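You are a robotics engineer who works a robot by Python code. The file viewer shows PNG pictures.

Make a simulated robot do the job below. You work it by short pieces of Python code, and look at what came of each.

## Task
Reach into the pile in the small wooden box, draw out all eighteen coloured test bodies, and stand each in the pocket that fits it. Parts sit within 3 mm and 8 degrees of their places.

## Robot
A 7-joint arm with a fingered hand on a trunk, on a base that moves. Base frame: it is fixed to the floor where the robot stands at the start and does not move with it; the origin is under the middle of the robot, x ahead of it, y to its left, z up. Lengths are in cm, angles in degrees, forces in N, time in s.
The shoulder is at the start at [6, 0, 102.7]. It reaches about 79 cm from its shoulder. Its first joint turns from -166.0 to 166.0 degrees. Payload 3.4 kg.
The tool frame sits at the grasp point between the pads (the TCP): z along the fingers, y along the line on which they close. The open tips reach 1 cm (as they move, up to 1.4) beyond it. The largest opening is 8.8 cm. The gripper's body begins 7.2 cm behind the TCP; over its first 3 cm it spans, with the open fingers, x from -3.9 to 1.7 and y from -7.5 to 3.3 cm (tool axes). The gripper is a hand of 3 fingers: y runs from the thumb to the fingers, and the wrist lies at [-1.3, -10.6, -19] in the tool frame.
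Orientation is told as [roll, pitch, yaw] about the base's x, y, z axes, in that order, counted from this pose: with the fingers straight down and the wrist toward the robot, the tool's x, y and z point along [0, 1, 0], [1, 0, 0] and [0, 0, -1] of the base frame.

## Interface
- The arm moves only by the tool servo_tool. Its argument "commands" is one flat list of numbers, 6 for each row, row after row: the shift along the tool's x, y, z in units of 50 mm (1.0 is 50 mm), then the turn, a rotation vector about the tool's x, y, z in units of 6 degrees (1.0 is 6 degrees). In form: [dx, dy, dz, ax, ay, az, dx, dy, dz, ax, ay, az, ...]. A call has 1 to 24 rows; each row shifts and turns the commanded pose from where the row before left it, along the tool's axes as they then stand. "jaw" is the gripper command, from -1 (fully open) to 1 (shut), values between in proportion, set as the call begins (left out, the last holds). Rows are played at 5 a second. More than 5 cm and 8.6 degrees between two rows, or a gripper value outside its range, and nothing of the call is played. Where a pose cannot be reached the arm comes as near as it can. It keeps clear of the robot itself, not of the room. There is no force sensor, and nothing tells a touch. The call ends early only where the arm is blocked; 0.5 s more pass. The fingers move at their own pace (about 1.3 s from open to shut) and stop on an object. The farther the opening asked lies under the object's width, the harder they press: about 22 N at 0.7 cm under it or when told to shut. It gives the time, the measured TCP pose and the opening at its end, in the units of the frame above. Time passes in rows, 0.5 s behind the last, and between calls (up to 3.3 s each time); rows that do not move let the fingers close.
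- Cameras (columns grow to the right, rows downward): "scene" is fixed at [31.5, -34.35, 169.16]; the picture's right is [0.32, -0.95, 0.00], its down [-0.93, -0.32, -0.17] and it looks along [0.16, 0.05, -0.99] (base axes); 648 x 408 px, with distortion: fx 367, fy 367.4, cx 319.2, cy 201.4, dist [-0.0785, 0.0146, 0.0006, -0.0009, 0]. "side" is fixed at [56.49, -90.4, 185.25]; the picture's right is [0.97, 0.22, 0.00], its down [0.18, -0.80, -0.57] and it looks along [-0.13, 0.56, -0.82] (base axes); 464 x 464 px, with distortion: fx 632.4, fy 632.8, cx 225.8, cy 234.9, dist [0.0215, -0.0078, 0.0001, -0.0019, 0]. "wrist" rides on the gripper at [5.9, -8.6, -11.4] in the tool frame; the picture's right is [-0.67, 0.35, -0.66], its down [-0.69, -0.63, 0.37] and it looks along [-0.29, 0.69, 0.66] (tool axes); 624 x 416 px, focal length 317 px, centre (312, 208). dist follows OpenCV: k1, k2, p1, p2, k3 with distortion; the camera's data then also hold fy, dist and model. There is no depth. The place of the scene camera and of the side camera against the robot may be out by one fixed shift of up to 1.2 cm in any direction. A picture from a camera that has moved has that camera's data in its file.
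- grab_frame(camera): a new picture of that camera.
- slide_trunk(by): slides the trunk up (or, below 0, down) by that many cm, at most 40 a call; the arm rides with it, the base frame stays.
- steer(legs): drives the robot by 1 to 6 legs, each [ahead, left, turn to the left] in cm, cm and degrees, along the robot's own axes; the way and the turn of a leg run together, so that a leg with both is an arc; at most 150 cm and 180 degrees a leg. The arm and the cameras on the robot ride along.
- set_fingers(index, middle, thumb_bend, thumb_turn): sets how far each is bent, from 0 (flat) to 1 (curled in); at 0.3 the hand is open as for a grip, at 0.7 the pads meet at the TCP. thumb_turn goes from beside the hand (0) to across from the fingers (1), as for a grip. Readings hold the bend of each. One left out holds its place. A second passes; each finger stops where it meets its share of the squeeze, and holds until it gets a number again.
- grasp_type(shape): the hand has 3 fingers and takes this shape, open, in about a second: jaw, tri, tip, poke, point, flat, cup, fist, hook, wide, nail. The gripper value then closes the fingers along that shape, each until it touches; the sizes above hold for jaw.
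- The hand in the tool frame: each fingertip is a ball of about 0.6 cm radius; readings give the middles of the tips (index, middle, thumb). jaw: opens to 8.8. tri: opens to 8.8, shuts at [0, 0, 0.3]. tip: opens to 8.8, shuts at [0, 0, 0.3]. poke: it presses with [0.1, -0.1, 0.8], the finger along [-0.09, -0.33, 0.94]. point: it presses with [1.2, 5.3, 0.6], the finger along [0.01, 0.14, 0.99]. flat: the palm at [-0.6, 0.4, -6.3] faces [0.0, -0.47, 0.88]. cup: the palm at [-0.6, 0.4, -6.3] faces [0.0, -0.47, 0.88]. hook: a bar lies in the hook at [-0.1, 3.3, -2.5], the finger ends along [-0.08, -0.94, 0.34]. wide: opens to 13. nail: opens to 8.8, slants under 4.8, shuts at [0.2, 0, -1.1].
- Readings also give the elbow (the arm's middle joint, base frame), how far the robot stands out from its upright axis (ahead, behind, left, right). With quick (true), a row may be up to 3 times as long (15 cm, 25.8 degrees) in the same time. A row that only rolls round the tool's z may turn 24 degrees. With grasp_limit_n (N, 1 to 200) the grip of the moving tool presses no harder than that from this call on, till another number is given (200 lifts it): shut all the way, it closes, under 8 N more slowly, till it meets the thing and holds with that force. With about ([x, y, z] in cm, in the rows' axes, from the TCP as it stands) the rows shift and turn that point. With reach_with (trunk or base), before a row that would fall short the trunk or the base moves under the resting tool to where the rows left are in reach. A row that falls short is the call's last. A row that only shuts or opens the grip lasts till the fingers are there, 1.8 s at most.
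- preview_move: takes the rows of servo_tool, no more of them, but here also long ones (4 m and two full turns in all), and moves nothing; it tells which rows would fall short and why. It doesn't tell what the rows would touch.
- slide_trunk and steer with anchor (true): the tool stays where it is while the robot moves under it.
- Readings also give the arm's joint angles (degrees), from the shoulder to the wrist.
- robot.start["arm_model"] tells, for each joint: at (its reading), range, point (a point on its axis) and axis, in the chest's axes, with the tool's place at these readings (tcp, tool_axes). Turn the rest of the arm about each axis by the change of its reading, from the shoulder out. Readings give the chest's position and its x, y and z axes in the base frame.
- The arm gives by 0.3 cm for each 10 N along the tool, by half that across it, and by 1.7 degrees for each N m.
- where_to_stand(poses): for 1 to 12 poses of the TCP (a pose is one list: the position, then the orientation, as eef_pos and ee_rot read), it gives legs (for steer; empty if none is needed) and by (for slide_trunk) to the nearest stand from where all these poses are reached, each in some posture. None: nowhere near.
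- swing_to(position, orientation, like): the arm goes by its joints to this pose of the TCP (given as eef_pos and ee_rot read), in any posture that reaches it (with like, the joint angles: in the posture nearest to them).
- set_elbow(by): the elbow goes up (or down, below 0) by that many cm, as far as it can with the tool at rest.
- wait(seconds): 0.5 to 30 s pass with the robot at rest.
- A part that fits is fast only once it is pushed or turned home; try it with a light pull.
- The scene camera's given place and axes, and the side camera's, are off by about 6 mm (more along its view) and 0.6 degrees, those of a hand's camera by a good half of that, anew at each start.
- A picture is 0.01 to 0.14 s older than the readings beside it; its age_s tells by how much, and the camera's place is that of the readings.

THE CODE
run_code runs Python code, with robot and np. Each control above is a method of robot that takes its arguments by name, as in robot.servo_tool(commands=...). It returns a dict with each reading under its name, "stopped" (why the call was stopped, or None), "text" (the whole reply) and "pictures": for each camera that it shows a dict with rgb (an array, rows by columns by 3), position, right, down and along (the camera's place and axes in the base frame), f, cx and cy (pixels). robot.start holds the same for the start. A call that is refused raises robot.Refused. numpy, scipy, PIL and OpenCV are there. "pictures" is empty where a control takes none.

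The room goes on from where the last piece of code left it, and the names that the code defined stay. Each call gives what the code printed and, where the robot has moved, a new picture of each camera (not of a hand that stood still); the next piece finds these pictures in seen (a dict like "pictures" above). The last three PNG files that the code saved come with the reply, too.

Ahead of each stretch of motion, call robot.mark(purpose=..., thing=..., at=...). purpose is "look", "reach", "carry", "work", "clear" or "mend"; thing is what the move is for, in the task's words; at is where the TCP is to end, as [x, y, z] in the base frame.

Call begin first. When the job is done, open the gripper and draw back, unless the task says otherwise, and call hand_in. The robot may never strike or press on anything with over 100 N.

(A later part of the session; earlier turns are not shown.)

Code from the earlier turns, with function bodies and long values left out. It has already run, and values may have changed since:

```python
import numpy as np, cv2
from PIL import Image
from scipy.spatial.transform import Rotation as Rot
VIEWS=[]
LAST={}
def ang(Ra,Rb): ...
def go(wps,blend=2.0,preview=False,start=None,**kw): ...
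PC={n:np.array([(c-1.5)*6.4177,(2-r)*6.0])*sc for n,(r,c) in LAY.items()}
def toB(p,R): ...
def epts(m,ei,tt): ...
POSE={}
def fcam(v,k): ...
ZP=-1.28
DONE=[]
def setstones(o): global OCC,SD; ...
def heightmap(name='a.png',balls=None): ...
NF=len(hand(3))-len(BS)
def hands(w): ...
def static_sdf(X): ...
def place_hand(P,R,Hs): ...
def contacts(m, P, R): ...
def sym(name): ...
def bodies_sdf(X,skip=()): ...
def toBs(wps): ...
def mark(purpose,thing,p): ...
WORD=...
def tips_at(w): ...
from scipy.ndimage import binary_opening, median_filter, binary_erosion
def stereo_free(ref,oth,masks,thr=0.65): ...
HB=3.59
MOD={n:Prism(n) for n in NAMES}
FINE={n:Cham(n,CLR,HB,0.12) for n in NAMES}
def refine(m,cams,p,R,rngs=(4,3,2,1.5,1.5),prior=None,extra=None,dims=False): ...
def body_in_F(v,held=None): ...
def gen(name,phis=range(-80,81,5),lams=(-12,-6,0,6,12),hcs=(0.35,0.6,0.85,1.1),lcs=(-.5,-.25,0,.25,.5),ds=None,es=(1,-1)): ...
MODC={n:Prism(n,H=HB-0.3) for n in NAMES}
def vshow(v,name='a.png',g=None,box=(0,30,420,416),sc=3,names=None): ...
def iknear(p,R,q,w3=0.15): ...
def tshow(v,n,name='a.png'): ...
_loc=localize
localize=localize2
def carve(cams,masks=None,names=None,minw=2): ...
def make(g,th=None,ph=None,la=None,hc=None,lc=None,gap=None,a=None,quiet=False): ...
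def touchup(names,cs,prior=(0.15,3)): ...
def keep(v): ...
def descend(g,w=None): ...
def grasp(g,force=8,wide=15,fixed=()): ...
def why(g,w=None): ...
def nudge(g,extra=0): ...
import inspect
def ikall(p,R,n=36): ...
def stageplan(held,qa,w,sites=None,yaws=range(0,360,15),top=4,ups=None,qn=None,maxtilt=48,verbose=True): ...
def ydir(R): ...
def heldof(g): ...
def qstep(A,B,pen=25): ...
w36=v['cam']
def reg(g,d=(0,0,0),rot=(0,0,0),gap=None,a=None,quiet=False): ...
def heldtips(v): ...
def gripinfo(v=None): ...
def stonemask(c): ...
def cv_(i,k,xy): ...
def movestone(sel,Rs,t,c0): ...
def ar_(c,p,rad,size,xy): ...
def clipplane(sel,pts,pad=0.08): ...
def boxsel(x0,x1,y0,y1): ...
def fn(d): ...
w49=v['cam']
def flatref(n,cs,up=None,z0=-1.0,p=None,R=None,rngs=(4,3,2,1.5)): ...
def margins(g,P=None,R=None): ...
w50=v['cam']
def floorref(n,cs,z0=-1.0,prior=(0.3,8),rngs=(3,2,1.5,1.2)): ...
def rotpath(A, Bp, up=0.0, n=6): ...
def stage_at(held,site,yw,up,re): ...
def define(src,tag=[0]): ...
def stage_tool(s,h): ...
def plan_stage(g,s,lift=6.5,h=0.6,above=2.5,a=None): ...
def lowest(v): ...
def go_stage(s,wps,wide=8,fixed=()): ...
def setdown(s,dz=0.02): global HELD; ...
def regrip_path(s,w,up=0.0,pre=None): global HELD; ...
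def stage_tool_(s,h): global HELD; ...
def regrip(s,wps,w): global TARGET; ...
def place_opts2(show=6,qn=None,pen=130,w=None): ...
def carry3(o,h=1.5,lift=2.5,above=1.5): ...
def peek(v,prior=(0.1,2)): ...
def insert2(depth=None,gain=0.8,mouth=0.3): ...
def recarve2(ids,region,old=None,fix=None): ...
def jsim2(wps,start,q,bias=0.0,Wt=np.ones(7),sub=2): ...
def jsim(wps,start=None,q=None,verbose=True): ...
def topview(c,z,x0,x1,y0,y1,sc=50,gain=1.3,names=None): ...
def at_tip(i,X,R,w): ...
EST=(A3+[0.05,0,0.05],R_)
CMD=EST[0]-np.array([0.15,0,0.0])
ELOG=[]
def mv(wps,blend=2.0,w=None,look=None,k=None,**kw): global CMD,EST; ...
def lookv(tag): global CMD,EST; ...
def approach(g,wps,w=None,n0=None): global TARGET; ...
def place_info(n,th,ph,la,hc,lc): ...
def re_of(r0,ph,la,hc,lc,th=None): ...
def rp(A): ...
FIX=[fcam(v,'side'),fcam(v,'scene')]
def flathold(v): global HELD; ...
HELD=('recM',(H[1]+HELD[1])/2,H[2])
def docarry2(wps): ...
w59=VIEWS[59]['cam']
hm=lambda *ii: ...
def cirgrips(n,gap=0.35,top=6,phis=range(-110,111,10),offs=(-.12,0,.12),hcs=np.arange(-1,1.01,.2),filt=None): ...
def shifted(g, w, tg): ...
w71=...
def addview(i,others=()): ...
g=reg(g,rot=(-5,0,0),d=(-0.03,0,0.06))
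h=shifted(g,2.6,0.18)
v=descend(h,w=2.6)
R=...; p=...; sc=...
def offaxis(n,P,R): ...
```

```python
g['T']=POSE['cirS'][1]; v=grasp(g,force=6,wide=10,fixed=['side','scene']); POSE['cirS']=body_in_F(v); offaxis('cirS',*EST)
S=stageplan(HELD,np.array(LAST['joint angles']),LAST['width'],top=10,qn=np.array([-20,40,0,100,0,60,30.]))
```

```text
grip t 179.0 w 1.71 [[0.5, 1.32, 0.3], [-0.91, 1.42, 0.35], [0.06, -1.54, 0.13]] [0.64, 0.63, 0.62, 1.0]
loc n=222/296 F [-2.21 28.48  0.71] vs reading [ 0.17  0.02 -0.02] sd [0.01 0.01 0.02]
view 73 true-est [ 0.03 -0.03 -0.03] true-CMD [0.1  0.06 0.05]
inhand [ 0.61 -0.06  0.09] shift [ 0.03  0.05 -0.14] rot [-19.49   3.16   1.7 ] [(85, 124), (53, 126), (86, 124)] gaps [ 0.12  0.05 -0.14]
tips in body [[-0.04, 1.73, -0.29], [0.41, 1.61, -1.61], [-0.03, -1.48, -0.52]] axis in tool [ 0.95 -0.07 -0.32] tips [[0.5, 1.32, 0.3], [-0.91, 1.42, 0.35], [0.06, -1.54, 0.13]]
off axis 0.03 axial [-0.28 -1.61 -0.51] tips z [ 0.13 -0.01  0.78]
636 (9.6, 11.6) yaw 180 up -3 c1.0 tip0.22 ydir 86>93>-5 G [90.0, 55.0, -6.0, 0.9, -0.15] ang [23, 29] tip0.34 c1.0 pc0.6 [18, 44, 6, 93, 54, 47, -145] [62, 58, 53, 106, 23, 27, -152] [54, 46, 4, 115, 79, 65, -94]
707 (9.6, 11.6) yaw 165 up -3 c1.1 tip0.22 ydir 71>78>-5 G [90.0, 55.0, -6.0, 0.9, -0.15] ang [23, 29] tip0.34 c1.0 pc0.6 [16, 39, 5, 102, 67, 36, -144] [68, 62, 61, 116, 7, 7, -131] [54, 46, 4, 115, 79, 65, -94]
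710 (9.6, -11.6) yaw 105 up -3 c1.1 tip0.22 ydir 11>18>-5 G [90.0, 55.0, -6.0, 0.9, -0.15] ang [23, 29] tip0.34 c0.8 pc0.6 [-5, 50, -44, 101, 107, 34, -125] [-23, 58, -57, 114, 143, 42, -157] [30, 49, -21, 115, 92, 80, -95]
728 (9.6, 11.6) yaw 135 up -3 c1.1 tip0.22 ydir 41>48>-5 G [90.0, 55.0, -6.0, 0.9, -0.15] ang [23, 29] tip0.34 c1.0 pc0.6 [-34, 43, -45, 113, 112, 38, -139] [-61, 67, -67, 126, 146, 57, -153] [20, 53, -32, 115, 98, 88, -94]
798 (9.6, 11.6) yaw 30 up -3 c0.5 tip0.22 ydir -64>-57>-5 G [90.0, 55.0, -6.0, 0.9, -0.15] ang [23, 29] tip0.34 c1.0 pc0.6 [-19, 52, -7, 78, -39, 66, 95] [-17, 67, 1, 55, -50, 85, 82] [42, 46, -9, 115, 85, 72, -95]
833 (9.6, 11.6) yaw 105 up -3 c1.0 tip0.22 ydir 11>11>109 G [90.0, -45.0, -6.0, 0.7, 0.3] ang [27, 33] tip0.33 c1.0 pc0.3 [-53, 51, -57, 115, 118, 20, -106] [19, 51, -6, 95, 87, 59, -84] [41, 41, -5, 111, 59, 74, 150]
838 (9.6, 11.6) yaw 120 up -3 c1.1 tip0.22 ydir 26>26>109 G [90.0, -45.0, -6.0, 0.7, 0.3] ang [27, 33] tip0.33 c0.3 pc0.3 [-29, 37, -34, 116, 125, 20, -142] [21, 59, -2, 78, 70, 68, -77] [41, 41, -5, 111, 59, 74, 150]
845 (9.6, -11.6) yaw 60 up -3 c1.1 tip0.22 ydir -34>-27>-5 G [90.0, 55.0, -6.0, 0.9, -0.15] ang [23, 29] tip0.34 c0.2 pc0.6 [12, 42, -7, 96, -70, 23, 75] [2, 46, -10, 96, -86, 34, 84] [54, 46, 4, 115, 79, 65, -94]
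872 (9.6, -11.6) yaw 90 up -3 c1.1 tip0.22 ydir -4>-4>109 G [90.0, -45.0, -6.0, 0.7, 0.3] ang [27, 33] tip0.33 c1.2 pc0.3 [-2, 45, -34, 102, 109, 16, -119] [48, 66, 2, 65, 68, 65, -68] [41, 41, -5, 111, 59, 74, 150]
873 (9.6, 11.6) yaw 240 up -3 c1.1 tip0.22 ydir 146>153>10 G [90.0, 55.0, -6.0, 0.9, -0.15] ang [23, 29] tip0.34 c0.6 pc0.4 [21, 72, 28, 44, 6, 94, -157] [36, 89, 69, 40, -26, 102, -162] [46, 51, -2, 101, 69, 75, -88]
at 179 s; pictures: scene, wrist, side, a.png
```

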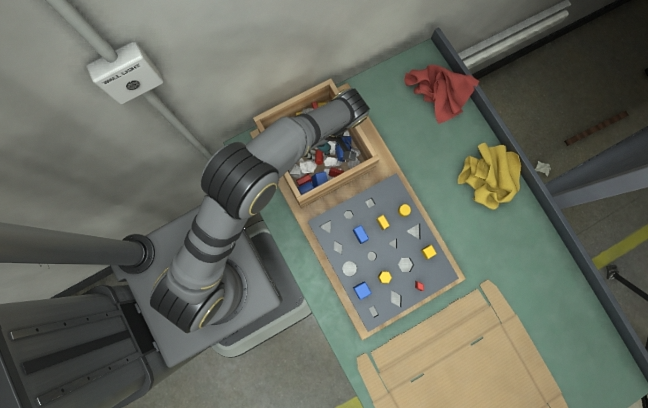

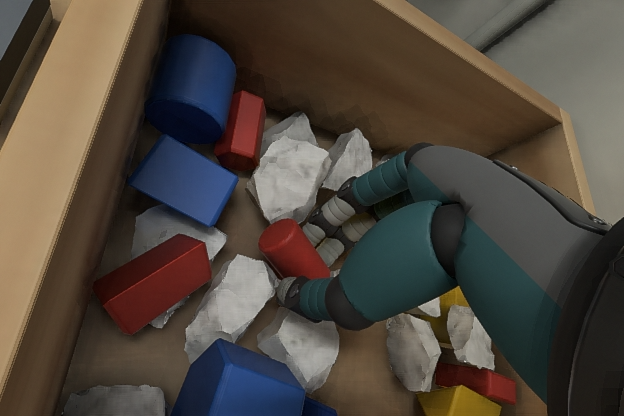

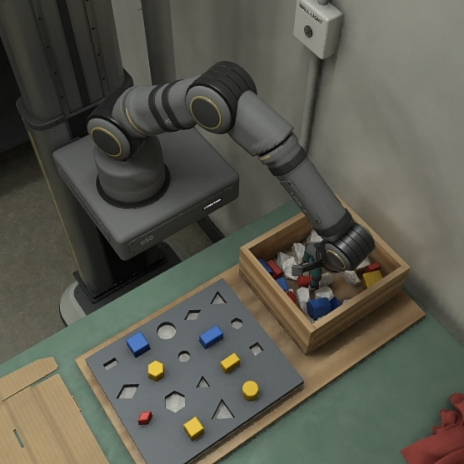

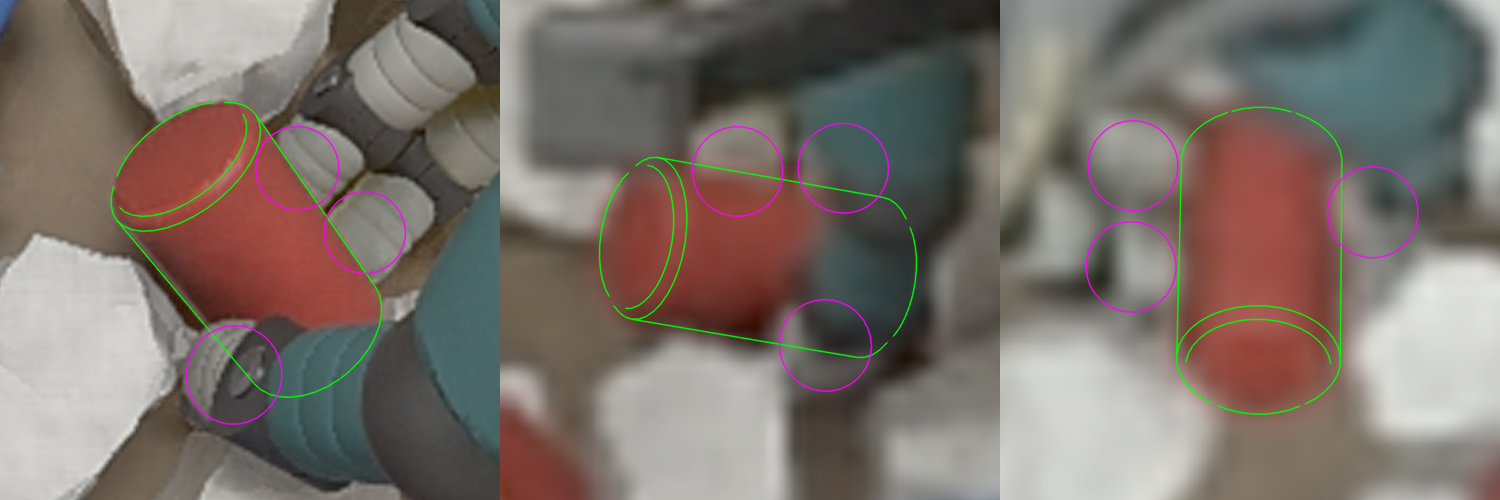

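```python
def best_place(n,ph,la=0,hc=0.9,lc=0,th=90,top=3):
    G,P,R=gen(n,ds=[th],es=(1,),phis=[ph],lams=[la],hcs=[hc],lcs=[lc]); P,w,a,C,y=contacts(MODC[n],P,R); out=[]
    for k,Sy in enumerate(sym(n)):
        Pp=Sy@P[0]+np.r_[PC[n],ZP+HB/2]; Rp=Sy@R[0]; Hp=hands([w[0]+0.9]); X=place_hand(Pp[None],Rp[None],Hp); r=Hp[...,3]; qs,c=ikall(Pp,Rp)
        if len(qs): out.append((min((static_sdf(X)-r)[0,NF:].min(),(bodies_sdf(X,[m for m in POSE if m not in DONE])-r).min()),round(ydir(Rp)),qs[0].round().astype(int).tolist()))
    print(ph,la,[(round(c,1),y,q) for c,y,q in sorted(out,reverse=True)[:top]])
for ph in(50,55,60,65,-40,-50): best_place('cirS',ph)
r0=[s for s in S if s['re']['G'][2]>0][0]; up=r0['up']
for ph in(55,60):
  re=re_of(r0['re'],ph,0,0.9,-0.05)
  for site in((9.6,11.6),(6.2,2.8)):
    for yw in(180,195,210):
        s=stage_at(HELD,site,yw,up,re); r=s['re']; print(ph,site,yw,'ydir %.0f'%ydir(r['R']),end=' '); jsim(rotpath((s['P'],s['R']),(r['P'],r['R'])),(s['P'],s['R']),iknear(s['P'],s['R'],s['q'],0))
```

```text
50 0 [(np.float64(1.6), 0, [41, 44, -7, 113, -102, -67, 89]), (np.float64(1.3), 15, [44, 49, -1, 100, 62, 71, -86]), (np.float64(1.2), 180, [-6, 57, -2, 84, -32, 91, -142])]
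55 0 [(np.float64(1.1), 0, [43, 47, -6, 110, -103, -71, 92]), (np.float64(0.9), 15, [46, 52, 0, 97, -118, -75, 97]), (np.float64(0.8), 165, [-9, 67, -11, 68, -19, 101, -139])]
60 0 [(np.float64(0.5), 0, [44, 50, -5, 107, -103, -74, 94]), (np.float64(0.5), 165, [-16, 71, -22, 66, -13, 103, -141]), (np.float64(0.5), 15, [47, 56, 0, 94, -118, -79, 100])]
65 0 [(np.float64(0.1), 15, [47, 60, 1, 90, -118, -83, 103]), (np.float64(0.0), 30, [46, 66, 5, 75, 49, 91, -72]), (np.float64(-0.0), 0, [46, 54, -5, 104, -103, -78, 96])]
-40 0 [(np.float64(1.9), 165, [33, 56, 3, 75, 18, 97, 146]), (np.float64(1.7), 0, [-1, 23, 0, 142, -127, 42, 110]), (np.float64(1.4), 180, [28, 60, 3, 67, 10, 103, 139])]
-50 0 [(np.float64(1.4), 0, [-6, 29, 1, 140, -121, 53, 105]), (np.float64(1.0), 165, [44, 62, 16, 71, 14, 100, 145]), (np.float64(0.9), 180, [32, 66, 5, 61, 13, 110, 133])]
re w 1.93 [11. 19.  1.] [[-0.3, 1.59, 1.4], [0.53, 1.53, 0.26], [-0.04, -1.62, 1.0]]
55 (9.6, 11.6) 180 ydir 90 jsim step 13 travel [31, 8, 33, 16, 17, 21, 27] end [49, 46, 39, 110, 52, 26, -171] margin 1 |q6|min 26 arm clr 2.0 elbow [-23.  -3.  40.]
55 (9.6, 11.6) 195 ydir 105 jsim step 12 travel [21, 7, 20, 16, 15, 14, 24] end [40, 47, 27, 99, 45, 45, -172] margin 0 |q6|min 45 arm clr 2.0 elbow [-21.  -1.  39.]
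55 (9.6, 11.6) 210 ydir 120 jsim step 17 travel [28, 6, 32, 15, 20, 16, 16] end [38, 53, 27, 87, 32, 59, -171] margin 0 |q6|min 59 arm clr 2.0 elbow [-19.  -2.  37.]
55 (6.2, 2.8) 180 ydir 90 jsim step 28 travel [39, 9, 41, 15, 29, 22, 18] end [63, 46, 38, 109, 41, 36, -171] margin 0 |q6|min 36 arm clr 2.0 elbow [-27.  -6.  40.]
55 (6.2, 2.8) 195 ydir 105 jsim step 22 travel [32, 7, 34, 14, 23, 16, 14] end [57, 49, 33, 98, 32, 51, -171] margin 0 |q6|min 51 arm clr 2.0 elbow [-25.  -6.  38.]
55 (6.2, 2.8) 210 ydir 120 jsim step 13 travel [22, 6, 22, 12, 15, 10, 14] end [55, 56, 35, 86, 19, 65, -171] margin 1 |q6|min 65 arm clr 2.0 elbow [-23.  -7.  35.]
re w 1.95 [ 9. 17.  1.] [[-0.25, 1.6, 1.43], [0.47, 1.55, 0.22], [-0.03, -1.62, 1.0]]
60 (9.6, 11.6) 180 ydir 90 jsim step 13 travel [9, 4, 9, 13, 10, 8, 25] end [28, 39, 15, 106, 64, 39, -170] margin 2 |q6|min 39 arm clr 2.0 elbow [-21.   3.  41.]
60 (9.6, 11.6) 195 ydir 105 jsim step 11 travel [8, 5, 6, 13, 6, 7, 21] end [27, 44, 13, 96, 50, 52, -169] margin 3 |q6|min 52 arm clr 2.0 elbow [-20.   2.  40.]
60 (9.6, 11.6) 210 ydir 120 jsim step 10 travel [13, 5, 13, 12, 8, 8, 16] end [23, 50, 8, 84, 43, 66, -172] margin 0 |q6|min 66 arm clr 2.0 elbow [-18.   3.  37.]
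60 (6.2, 2.8) 180 ydir 90 jsim step 18 travel [20, 4, 20, 12, 16, 11, 17] end [43, 40, 17, 106, 54, 46, -172] margin 0 |q6|min 46 arm clr 2.0 elbow [-24.  -1.  41.]
60 (6.2, 2.8) 195 ydir 105 jsim step 12 travel [17, 4, 17, 11, 10, 9, 14] end [42, 45, 16, 96, 41, 58, -172] margin 0 |q6|min 58 arm clr 2.0 elbow [-22.  -2.  39.]
60 (6.2, 2.8) 210 ydir 120 jsim step 9 travel [12, 4, 10, 9, 7, 6, 14] end [45, 53, 23, 84, 26, 69, -171] margin 1 |q6|min 69 arm clr 2.0 elbow [-21.  -4.  37.]
at 179 s; pictures: none, as the robot has not moved
```

```python
re=re_of(r0['re'],54,0,0.85,-0.05); s=stage_at(HELD,(9.3,11.6),195,up,re); s['q']=np.array([25,46,14,88,42,58,-150.]); r=s['re']
print((tips_at(2.0)@r['R'].T+r['P']).round(2).tolist(),(tips_at(2.0)@s['R'].T+s['P']).round(2).tolist())
wps=plan_stage(g,s,a=(-0.05,0.1,1),h=0.7); rw,c=regrip_path(s,2.9); print(go(toBs(wps+rw),preview=True,start=toB(*EST)).split('fingertips')[0])
```

```text
re w 1.93 [11. 19.  2.] [[-0.31, 1.59, 1.34], [0.54, 1.52, 0.21], [-0.04, -1.62, 0.94]]
[[7.59, 12.79, 0.73], [8.66, 13.15, 1.58], [8.81, 9.77, 1.0]] [[9.14, 13.26, 0.92], [10.44, 13.57, 1.39], [10.21, 10.17, 0.98]]
transit up,d4,pw (20, 10, 1.4) clear 2.1 len 28 zmax 15.1
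{'static': '0.60@0/65 s1', 'bodies': '1.73@64/65 s19', 'stones': '0.12@0/65 s3', 'held': [0.8, 3.2, 5.8, 4.6, 4.2, 5.0, 6.0, 5.8, 4.0, 3.6, 4.2, 1.7, 0.7]}
jsim step 7 travel [36, 48, 9, 19, 36, 19, 18] end [6, 48, -11, 85, 58, 66, -154] margin 18 |q6|min 66 arm clr 2.0 elbow [-17.   8.  38.]
every row is in reach
{'static': '0.15@14/15 s0', 'bodies': '0.41@0/15 s2', 'stones': '6.14@14/15 s4'}
jsim step 37 travel [71, 8, 39, 15, 59, 28, 33] end [45, 48, 33, 101, 41, 42, -171] margin 1 |q6|min 42 arm clr 2.0 elbow [-22.  -3.  39.]
every row is in reach
at 179 s; pictures: scene, wrist, side
```

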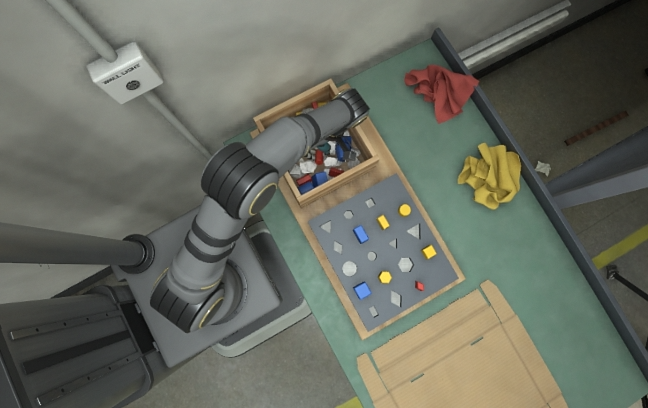

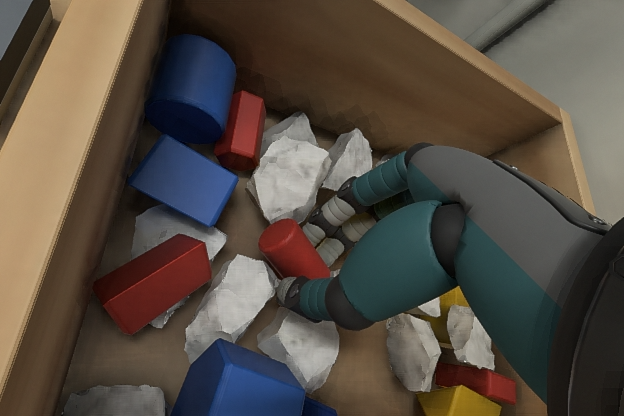

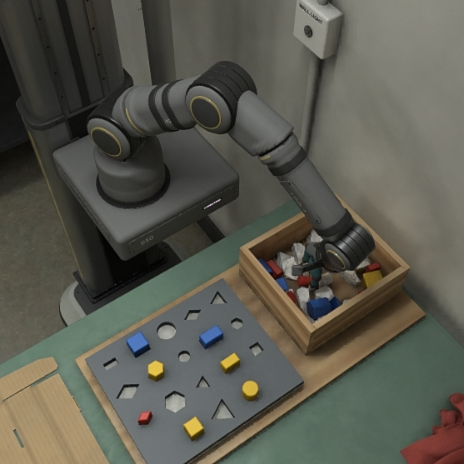

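```python
v=go_stage(s,wps,wide=12,fixed=['side','scene'])
```

```text
rows 13 t 182.2 at [ 9.58 11.57  2.26] err [-0.25 -0.19  0.24] deg 0.33 w 1.68 q [7, 48, -9, 85, 56, 65, -153]
loc n=128/158 F [ 9.61 11.57  2.19] vs reading [ 0.13 -0.04 -0.04] sd [0.01 0.02 0.02]
view 74 true-est [ 0.04 -0.01 -0.07] true-CMD [-0.18 -0.17  0.19]
inhand [ 0.56 -0.04  0.13] shift [-0.05  0.02  0.03] rot [ 0.44 -1.97  2.25] [(91, 124), (53, 126), (0, 126)] gaps [ 0.08  0.06 -0.02]
tips in body [[-0.04, 1.7, -0.16], [0.38, 1.63, -1.5], [-0.03, -1.59, -0.52]] axis in tool [ 0.96 -0.03 -0.28] tips [[0.5, 1.32, 0.3], [-0.85, 1.36, 0.44], [-0.13, -1.66, 0.22]]
body at [ 9.13 11.44  1.9 ] lowest 0.81 up [ 1.   -0.04 -0.03]
at 182 s; pictures: scene, wrist, side, a.png
```

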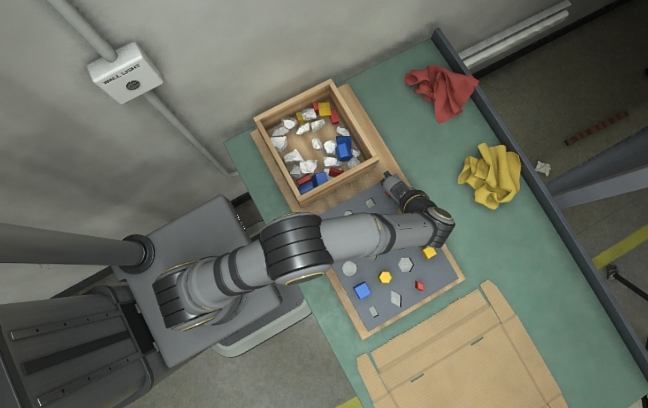

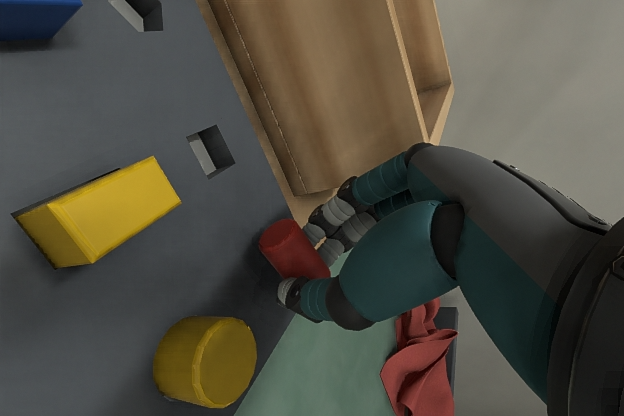

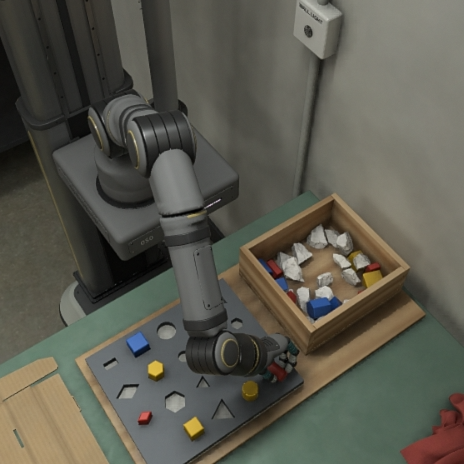

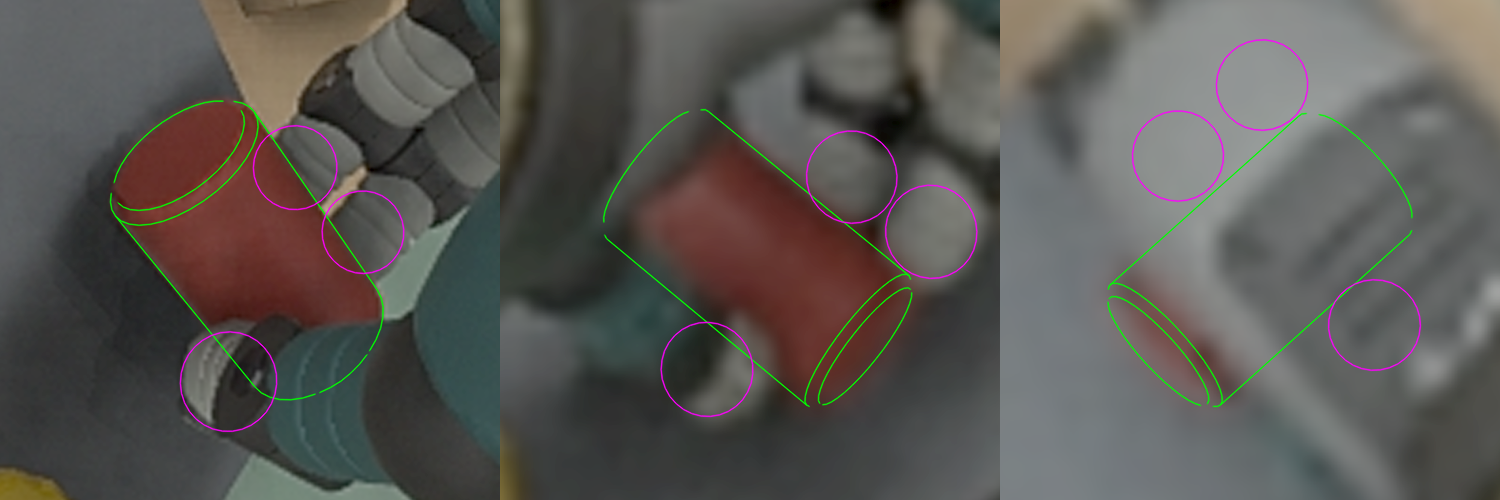

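```python
FIXS=fcam(v,'side'); s['re']['P']=s['re']['P']+[0,0,0.05]; rw,c=regrip_path(s,2.8)
setdown(s,-0.04); v,g=regrip(s,rw,2.8); offaxis('cirS',*EST)
```

```text
{'static': '0.20@14/15 s0', 'bodies': '0.36@0/15 s2', 'stones': '6.17@14/15 s4'}
jsim step 27 travel [37, 8, 42, 16, 25, 23, 19] end [45, 48, 33, 101, 41, 42, -171] margin 0 |q6|min 42 arm clr 2.0 elbow [-22.  -3.  39.]
{'static': '0.31@14/15 s0', 'bodies': '1.43@14/15 s23', 'stones': '7.60@14/15 s12', 'held': [0.6, 0.2, -0.0]}
rows 3 t 183.2 at [ 9.94 11.83  1.3 ] err [0.15 0.08 0.02] deg 0.28 w 1.69 q [7, 51, -10, 81, 54, 67, -151]
rows 3 t 185.8 at [ 8.42 11.25  1.4 ] err [ 0.19 -0.07  0.09] deg 0.30 w 2.66 q [42, 47, 30, 100, 44, 43, -172]
loc n=73/117 F [ 8.49 11.54  1.07] vs reading [ 0.18  0.26 -0.32] sd [0.03 0.1  0.06]
view 75 true-est [ 0.25  0.23 -0.25] true-CMD [ 0.2   0.17 -0.19]
cirS [ 9.41 11.71  1.03] moved [ 0.11  0.11 -0.01] axis [-0.98 -0.19 -0.  ] [(48, 124), (72, 126), (31, 126)]
G [90.   54.    0.    0.85 -0.05] w1.93 ang [11. 19.  2.] axial [1.34 0.21 0.94] margin +x-x+z-z [0.5 0.4 0.6 0.3] clr [0.14 1.15 5.97] dz0.00 tips z [0.72 1.56 0.98]
off plan [-0.03  0.02  0.25] 3.7 deg
tips [[0.54, 1.85, 0.28], [-0.88, 1.9, 0.32], [-0.16, -2.12, 0.34]]
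off axis 0.15 axial [1.28 0.16 0.67] tips z [0.51 1.35 0.82]
at 186 s; pictures: scene, wrist, side, a.png
```

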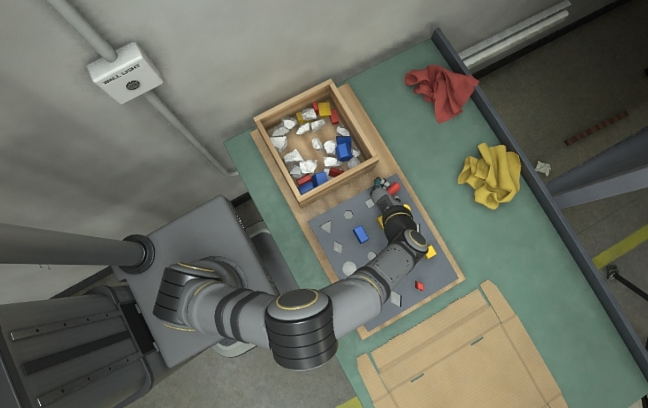

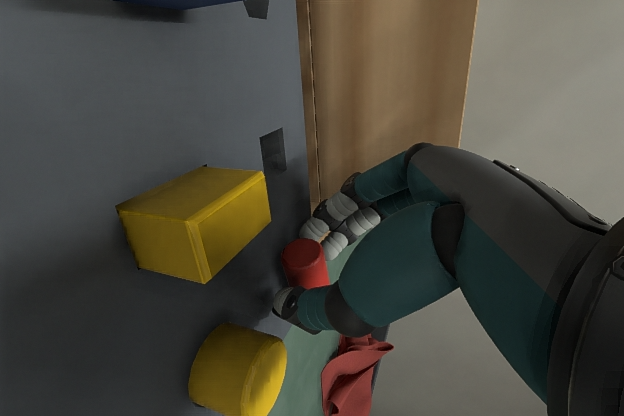

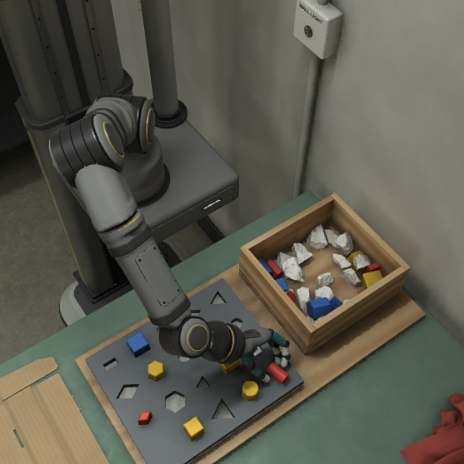

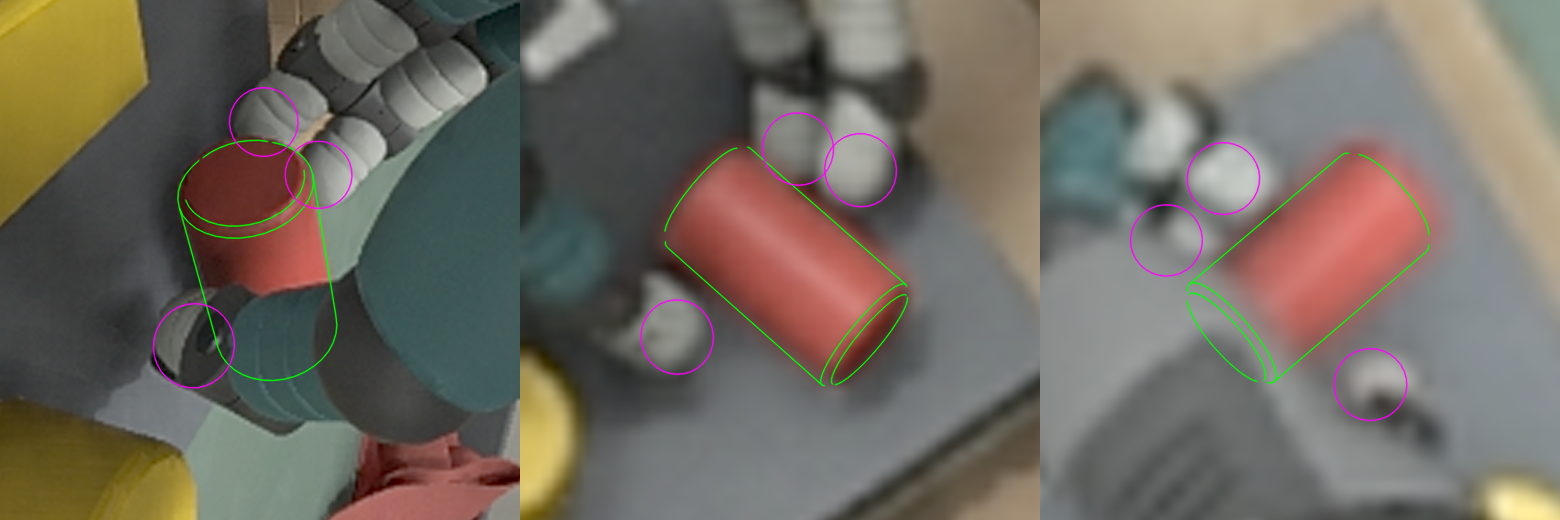

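```python
src=inspect.getsource(_loc).replace('def localize(','def _loc(')
src=src.replace("    x=np.zeros(6)\n","    use=use+[n for n in DONE if n!=(HELD[0] if HELD else None) and (POSE[n][0]-c.p)@c.R[2]>5 and (np.abs(c.proj(POSE[n][0]+[0,0,1])-[312,208])<[330,225]).all() and not box_hides(c,POSE[n][0][None]+[0,0,1.5])[0]]\n    x=np.zeros(6)\n")
src=src.replace("Es={k:body_edges(MOD[k],c,*POSE[k],rg,0.3,hm) for k in use}","Es={k:above(k,body_edges(MOD[k],c,*POSE[k],rg,0.3,hm)) for k in use}").replace("Es[k])*0.6 for k","Es[k])*(0.3 if k in DONE else 0.6) for k")
def above(k,E):
    if k not in DONE or not len(E[0]): return E
    X,_=epts(MOD[k],E[0],E[1]); ok=(X@POSE[k][1].T+POSE[k][0])[:,2]>0.2; return tuple(a[ok] for a in E[:5])+(E[5],)
define(src)
CMD=CMD-0.2*ELOG[-1][2]; localize(v); EST=v['F']; print(EST[0]-CMD)
flatref('cirS',[v['cam'],fcam(v,'side'),fcam(v,'scene')],z0=0.0); g=make(s['re']); print('off plan',g['R'].T@(EST[0]-g['P']),'%.1f deg'%ang(EST[1],g['R'])); offaxis('cirS',*EST); tshow(v,'cirS'); vshow(v,'b.png')
```

```text
loc n=176/194 F [ 8.4  11.24  1.31] vs reading [ 0.09 -0.04 -0.07] sd [0.01 0.03 0.02]
[ 0.11 -0.13  0.06]
cirS [ 9.5  11.77  1.04] moved [0.09 0.07 0.02] axis [-0.97 -0.23  0.  ] [(47, 124), (68, 126), (44, 126)]
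G [90.   54.    0.    0.85 -0.05] w1.93 ang [11. 19.  2.] axial [1.34 0.21 0.94] margin +x-x+z-z [0.5 0.4 0.6 0.3] clr [0.16 1.09 6.04] dz0.00 tips z [0.74 1.58 1.  ]
off plan [ 0.05 -0.27 -0.09] 2.0 deg
off axis 0.08 axial [1.48 0.35 0.99] tips z [0.75 1.58 1.08]
tips [[0.54, 1.85, 0.28], [-0.88, 1.9, 0.32], [-0.16, -2.12, 0.34]]
at 186 s; pictures: a.png, b.png
```

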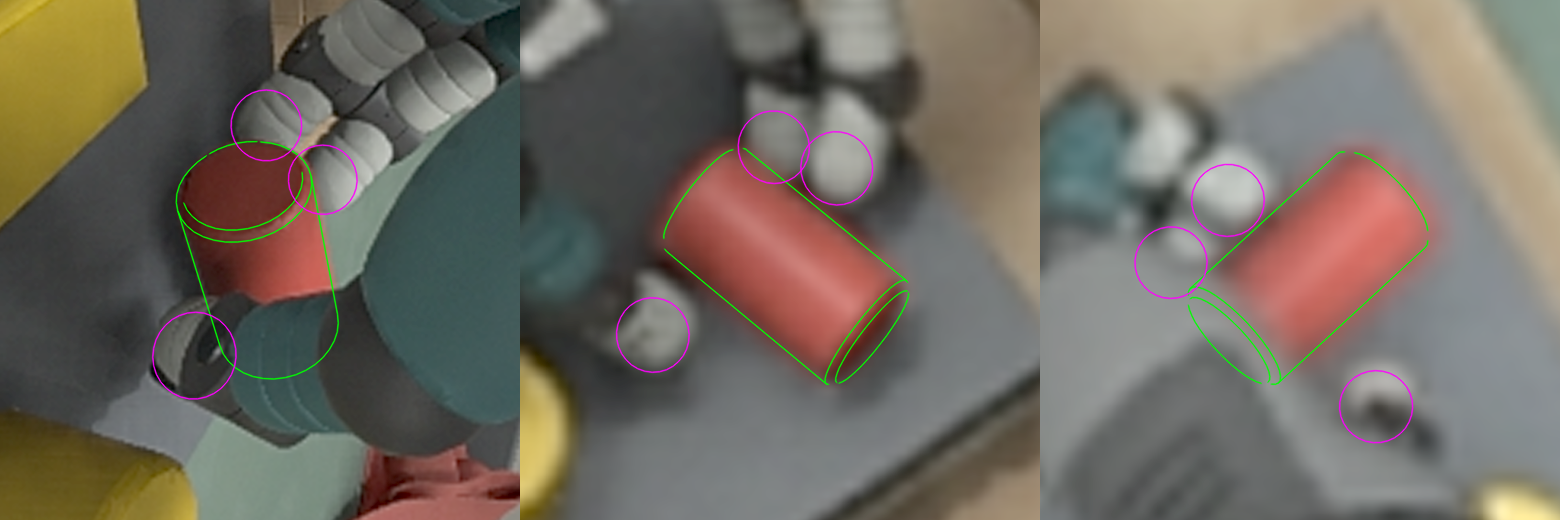

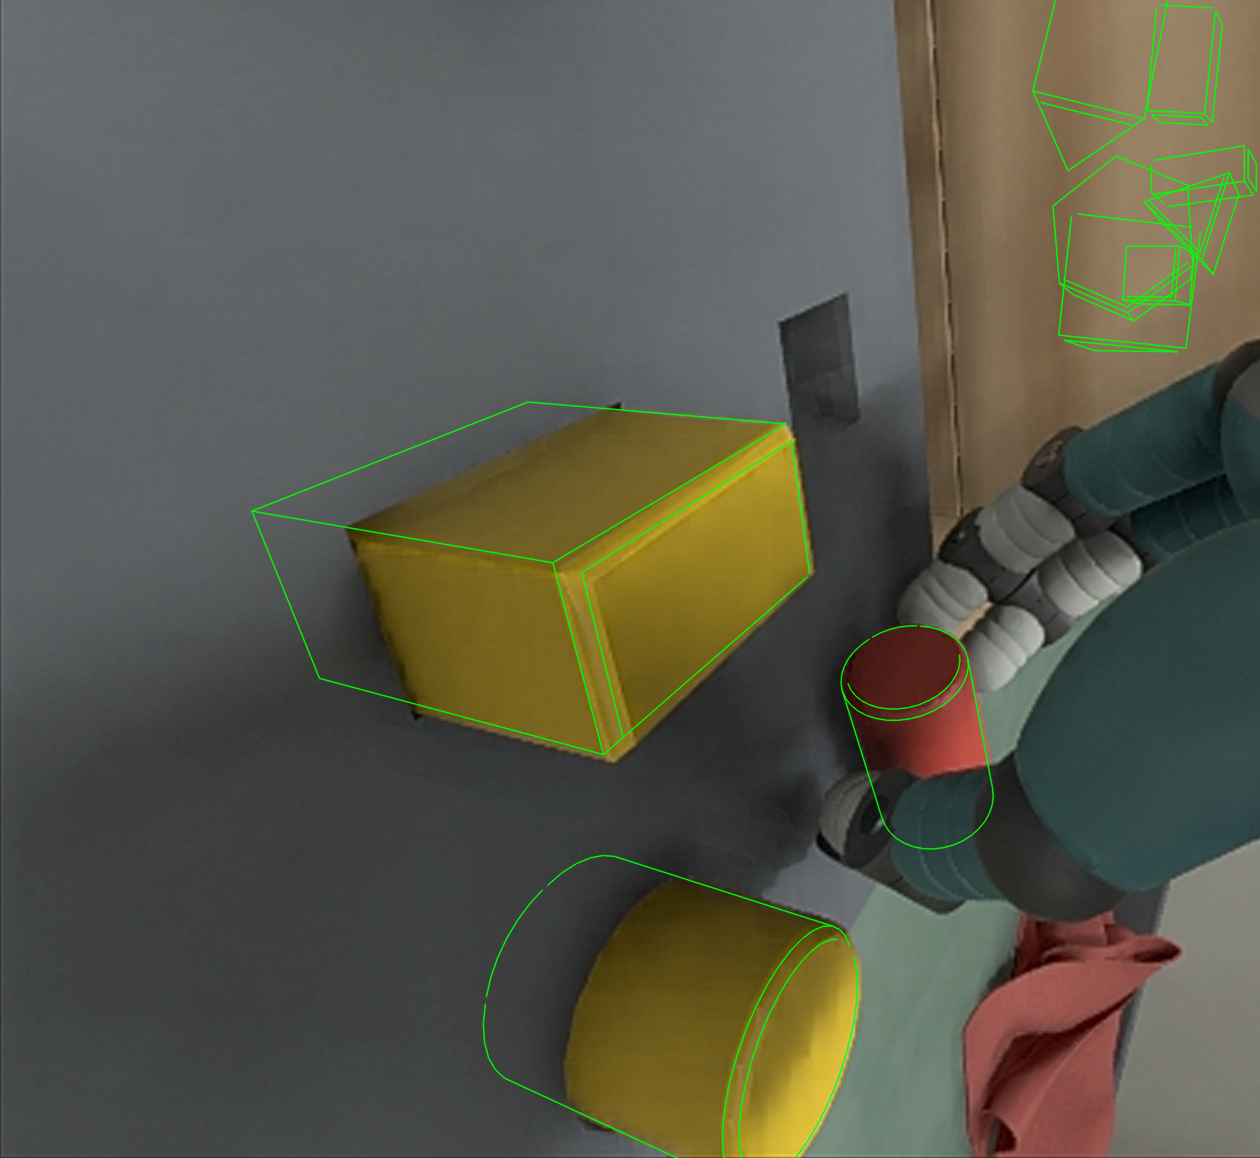

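```python
import inspect
mark('reach',WORD['cirS'],g['P'])
ax=POSE['cirS'][1][:,2]
v=nudge(g,extra=-0.06*ax*np.sign(ax@(g['P']-POSE['cirS'][0])))
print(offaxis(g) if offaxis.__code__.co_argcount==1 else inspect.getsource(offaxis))
```

```text
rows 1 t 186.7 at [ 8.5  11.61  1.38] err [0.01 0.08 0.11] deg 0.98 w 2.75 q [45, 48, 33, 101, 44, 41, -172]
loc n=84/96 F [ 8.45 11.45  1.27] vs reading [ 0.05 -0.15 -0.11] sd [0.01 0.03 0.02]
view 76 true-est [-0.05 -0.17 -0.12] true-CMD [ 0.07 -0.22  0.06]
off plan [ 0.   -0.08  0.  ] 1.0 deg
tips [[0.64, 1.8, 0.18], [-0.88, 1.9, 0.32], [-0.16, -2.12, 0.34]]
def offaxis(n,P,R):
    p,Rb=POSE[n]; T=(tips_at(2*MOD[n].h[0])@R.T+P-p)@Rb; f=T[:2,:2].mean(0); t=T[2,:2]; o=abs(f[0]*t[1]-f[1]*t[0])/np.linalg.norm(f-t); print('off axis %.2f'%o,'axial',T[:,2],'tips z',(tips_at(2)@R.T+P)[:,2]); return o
at 187 s; pictures: scene, wrist, side, c.png
```

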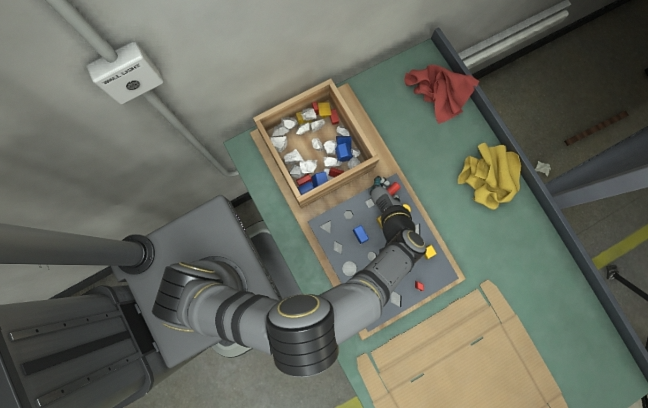

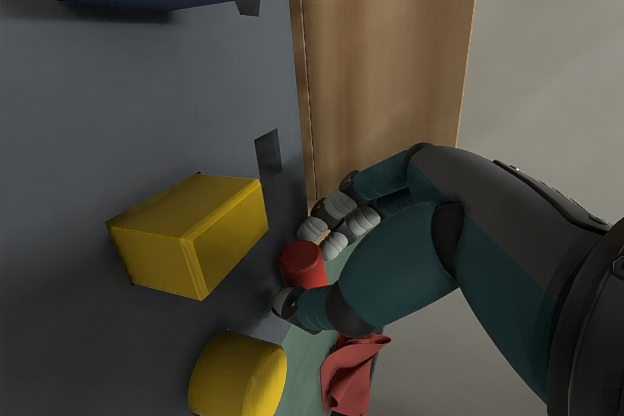

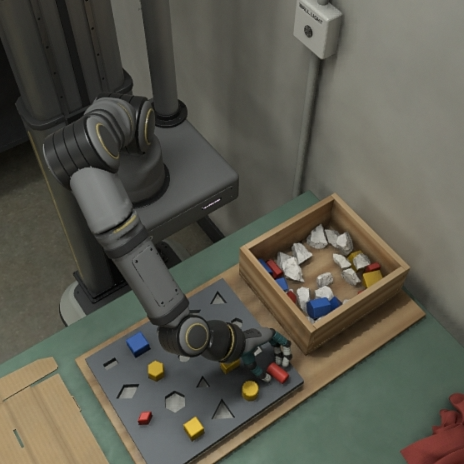

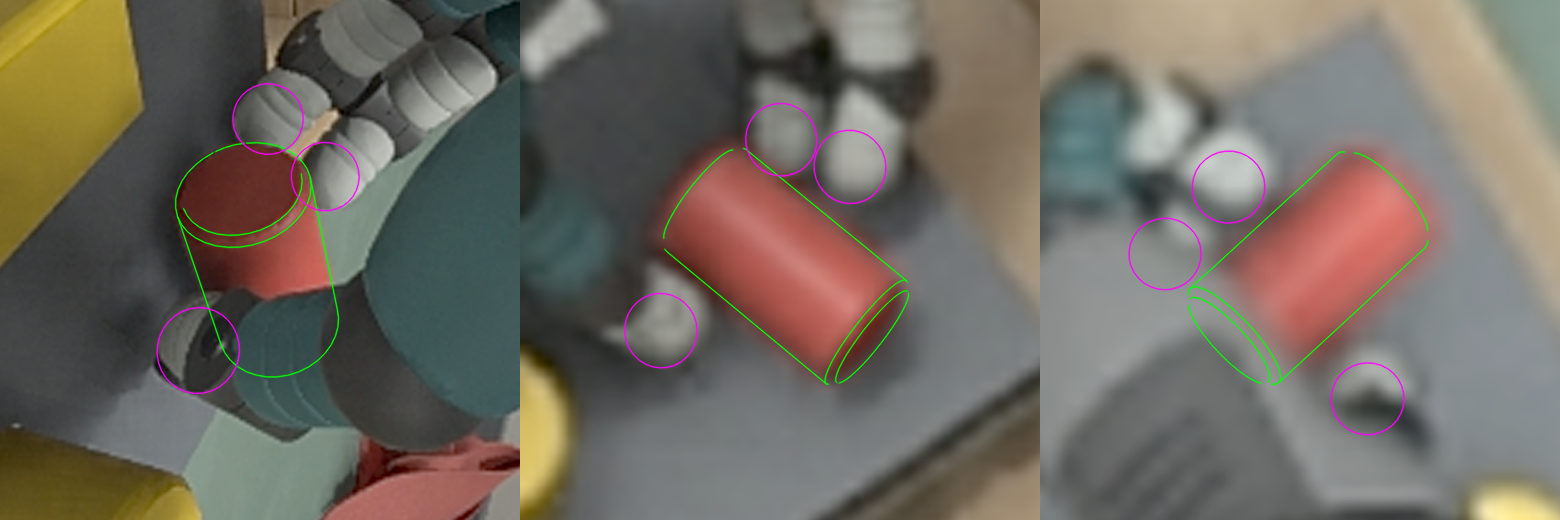

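```python
offaxis('cirS',*EST)
v=grasp(g,force=6,wide=8,fixed=['side','scene'])
H=flathold(v); print(H)
```

```text
off axis 0.04 axial [1.33 0.21 0.95] tips z [0.76 1.61 0.98]
grip t 187.9 w 1.62 [[0.55, 1.38, 0.35], [-0.99, 1.25, 0.35], [0.06, -1.52, 0.16]] [0.63, 0.64, 0.62, 1.0]
loc n=83/95 F [ 8.49 11.58  1.25] vs reading [ 0.14 -0.13 -0.01] sd [0.01 0.04 0.02]
view 77 true-est [ 0.04  0.13 -0.02] true-CMD [ 0.11 -0.08  0.04]
inhand [-0.69  0.05  0.78] shift [0.02 0.09 0.01] rot [ 6.53  0.51 -0.61] [(61, 124), (68, 124), (56, 126)] gaps [-0.06  0.02 -0.04]
tips in body [[-0.15, 1.55, 1.33], [0.7, 1.48, 0.22], [-0.14, -1.57, 0.8]] axis in tool [ 0.8   0.05 -0.6 ] tips [[0.55, 1.38, 0.35], [-0.99, 1.25, 0.35], [0.06, -1.52, 0.16]]
cirS [ 9.47 11.89  1.04] moved [0.   0.02 0.01] axis [-0.99 -0.14  0.  ] [(30, 124), (75, 126)]
flat vs free [-0.01  0.02 -0.  ] 7.4 deg
('cirS', array([-0.7 ,  0.07,  0.78]), array([[-0.59,  0.07,  0.8 ],
       [ 0.24,  0.97,  0.09],
       [-0.77,  0.24, -0.59]]))
at 188 s; pictures: scene, wrist, side, a.png
```

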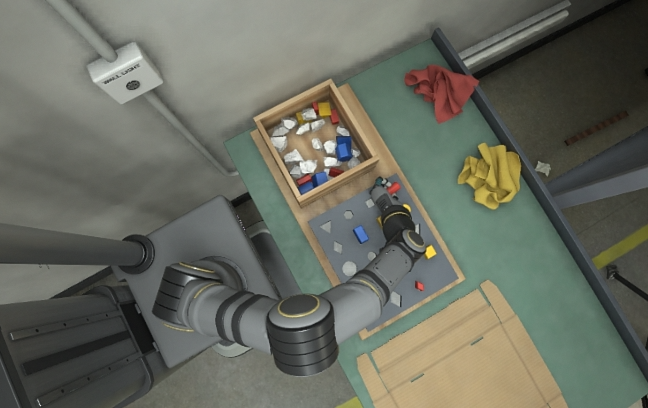

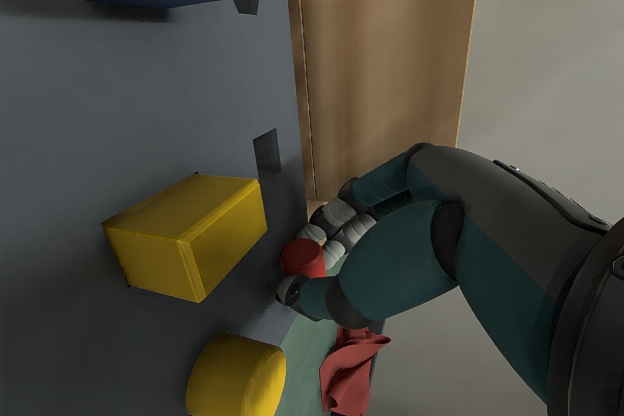

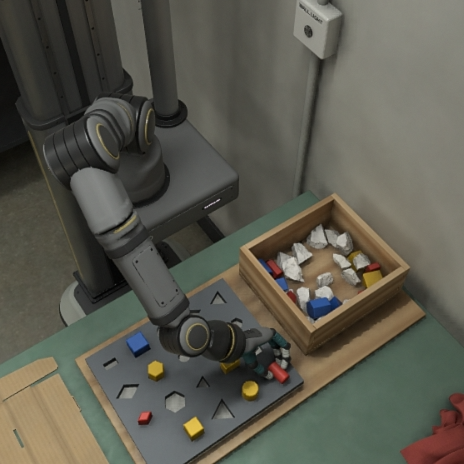

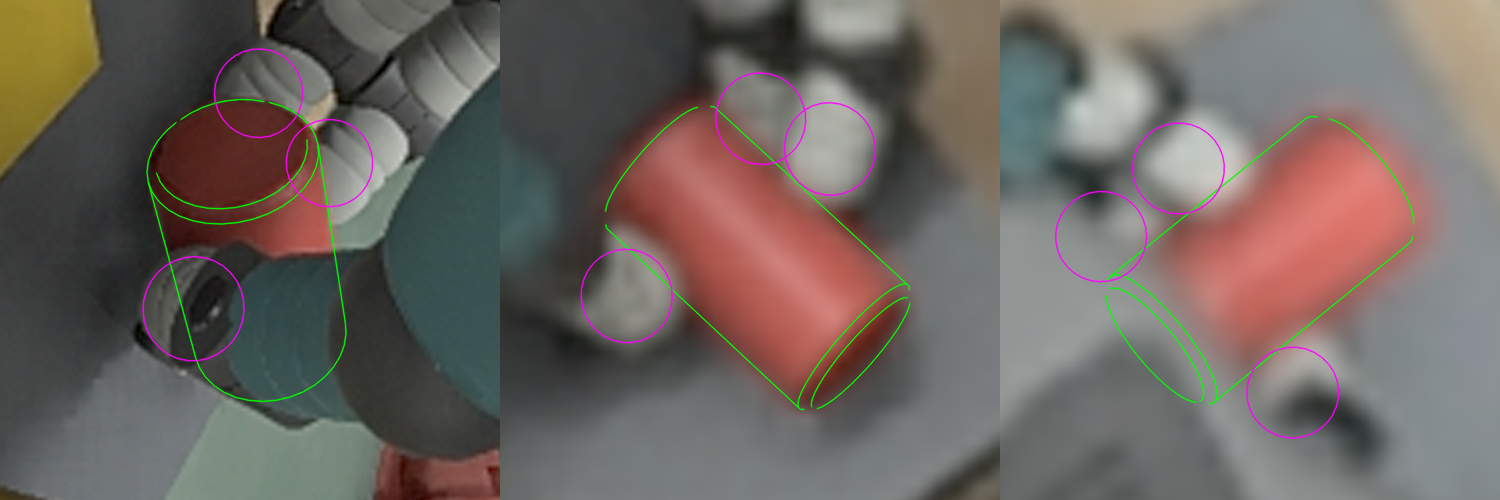

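```python
a1=HELD[2][:,2]; a2=H[2][:,2]; am=(a1+2*a2); am/=np.linalg.norm(am)
Rm=Rot.from_rotvec(np.cross(a2,am)).as_matrix()@H[2]
HELD=('cirS',(H[1]+HELD[1])/2,Rm); print(HELD[1],am)
O=place_opts2(); wps=carry3(O[0])
```

```text
[-0.69  0.06  0.78] [ 0.8   0.08 -0.59]
k 20 cost 142 clr 0.73 (far 3.4 bodies 0.7) ydir 16 tilt 54 turn 115 [46, 53, -1, 97, 63, 77, -88]
k 19 cost 143 clr 0.78 (far 3.4 bodies 1.1) ydir 1 tilt 54 turn 124 [49, 47, 0, 111, 76, 69, -93]
k 18 cost 154 clr 0.69 (far 3.4 bodies 0.7) ydir -14 tilt 54 turn 133 [50, 42, 0, 123, 92, 63, -101]
k 21 cost 242 clr 0.41 (far 3.4 bodies 0.4) ydir 31 tilt 54 turn 107 [45, 59, 3, 84, 51, 84, -84]
k 6 cost 243 clr 0.77 (far 2.3 bodies 0.9) ydir 166 tilt 54 turn 108 [-12, 69, -16, 65, -15, 104, -147]
k 22 cost 356 clr 0.08 (far 3.4 bodies 0.1) ydir 46 tilt 54 turn 101 [39, 66, 0, 70, 44, 95, -84]
depth -1.22
transit up,d4,pw (16, 10, 0.7) clear 1.8 len 17 zmax 7.6
{'static': '0.34@0/95 s0', 'bodies': '1.42@0/95 s23', 'stones': '6.21@0/95 s4', 'held': [0.9, 2.7, 4.1, 4.7, 4.9, 2.7, 2.7, 2.7, 2.8, 2.9, 3.0, 2.4, 2.0, 1.8, 1.8, 2.1, 2.5, 2.4, 1.5]}
jsim step 7 travel [18, 38, 21, 22, 12, 30, 93] end [59, 49, 15, 99, 53, 71, -81] margin -0 |q6|min 41 arm clr 2.0 elbow [-26.  -7.  38.]
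every row is in reach
rows 19
at 188 s; pictures: scene, wrist, side
```

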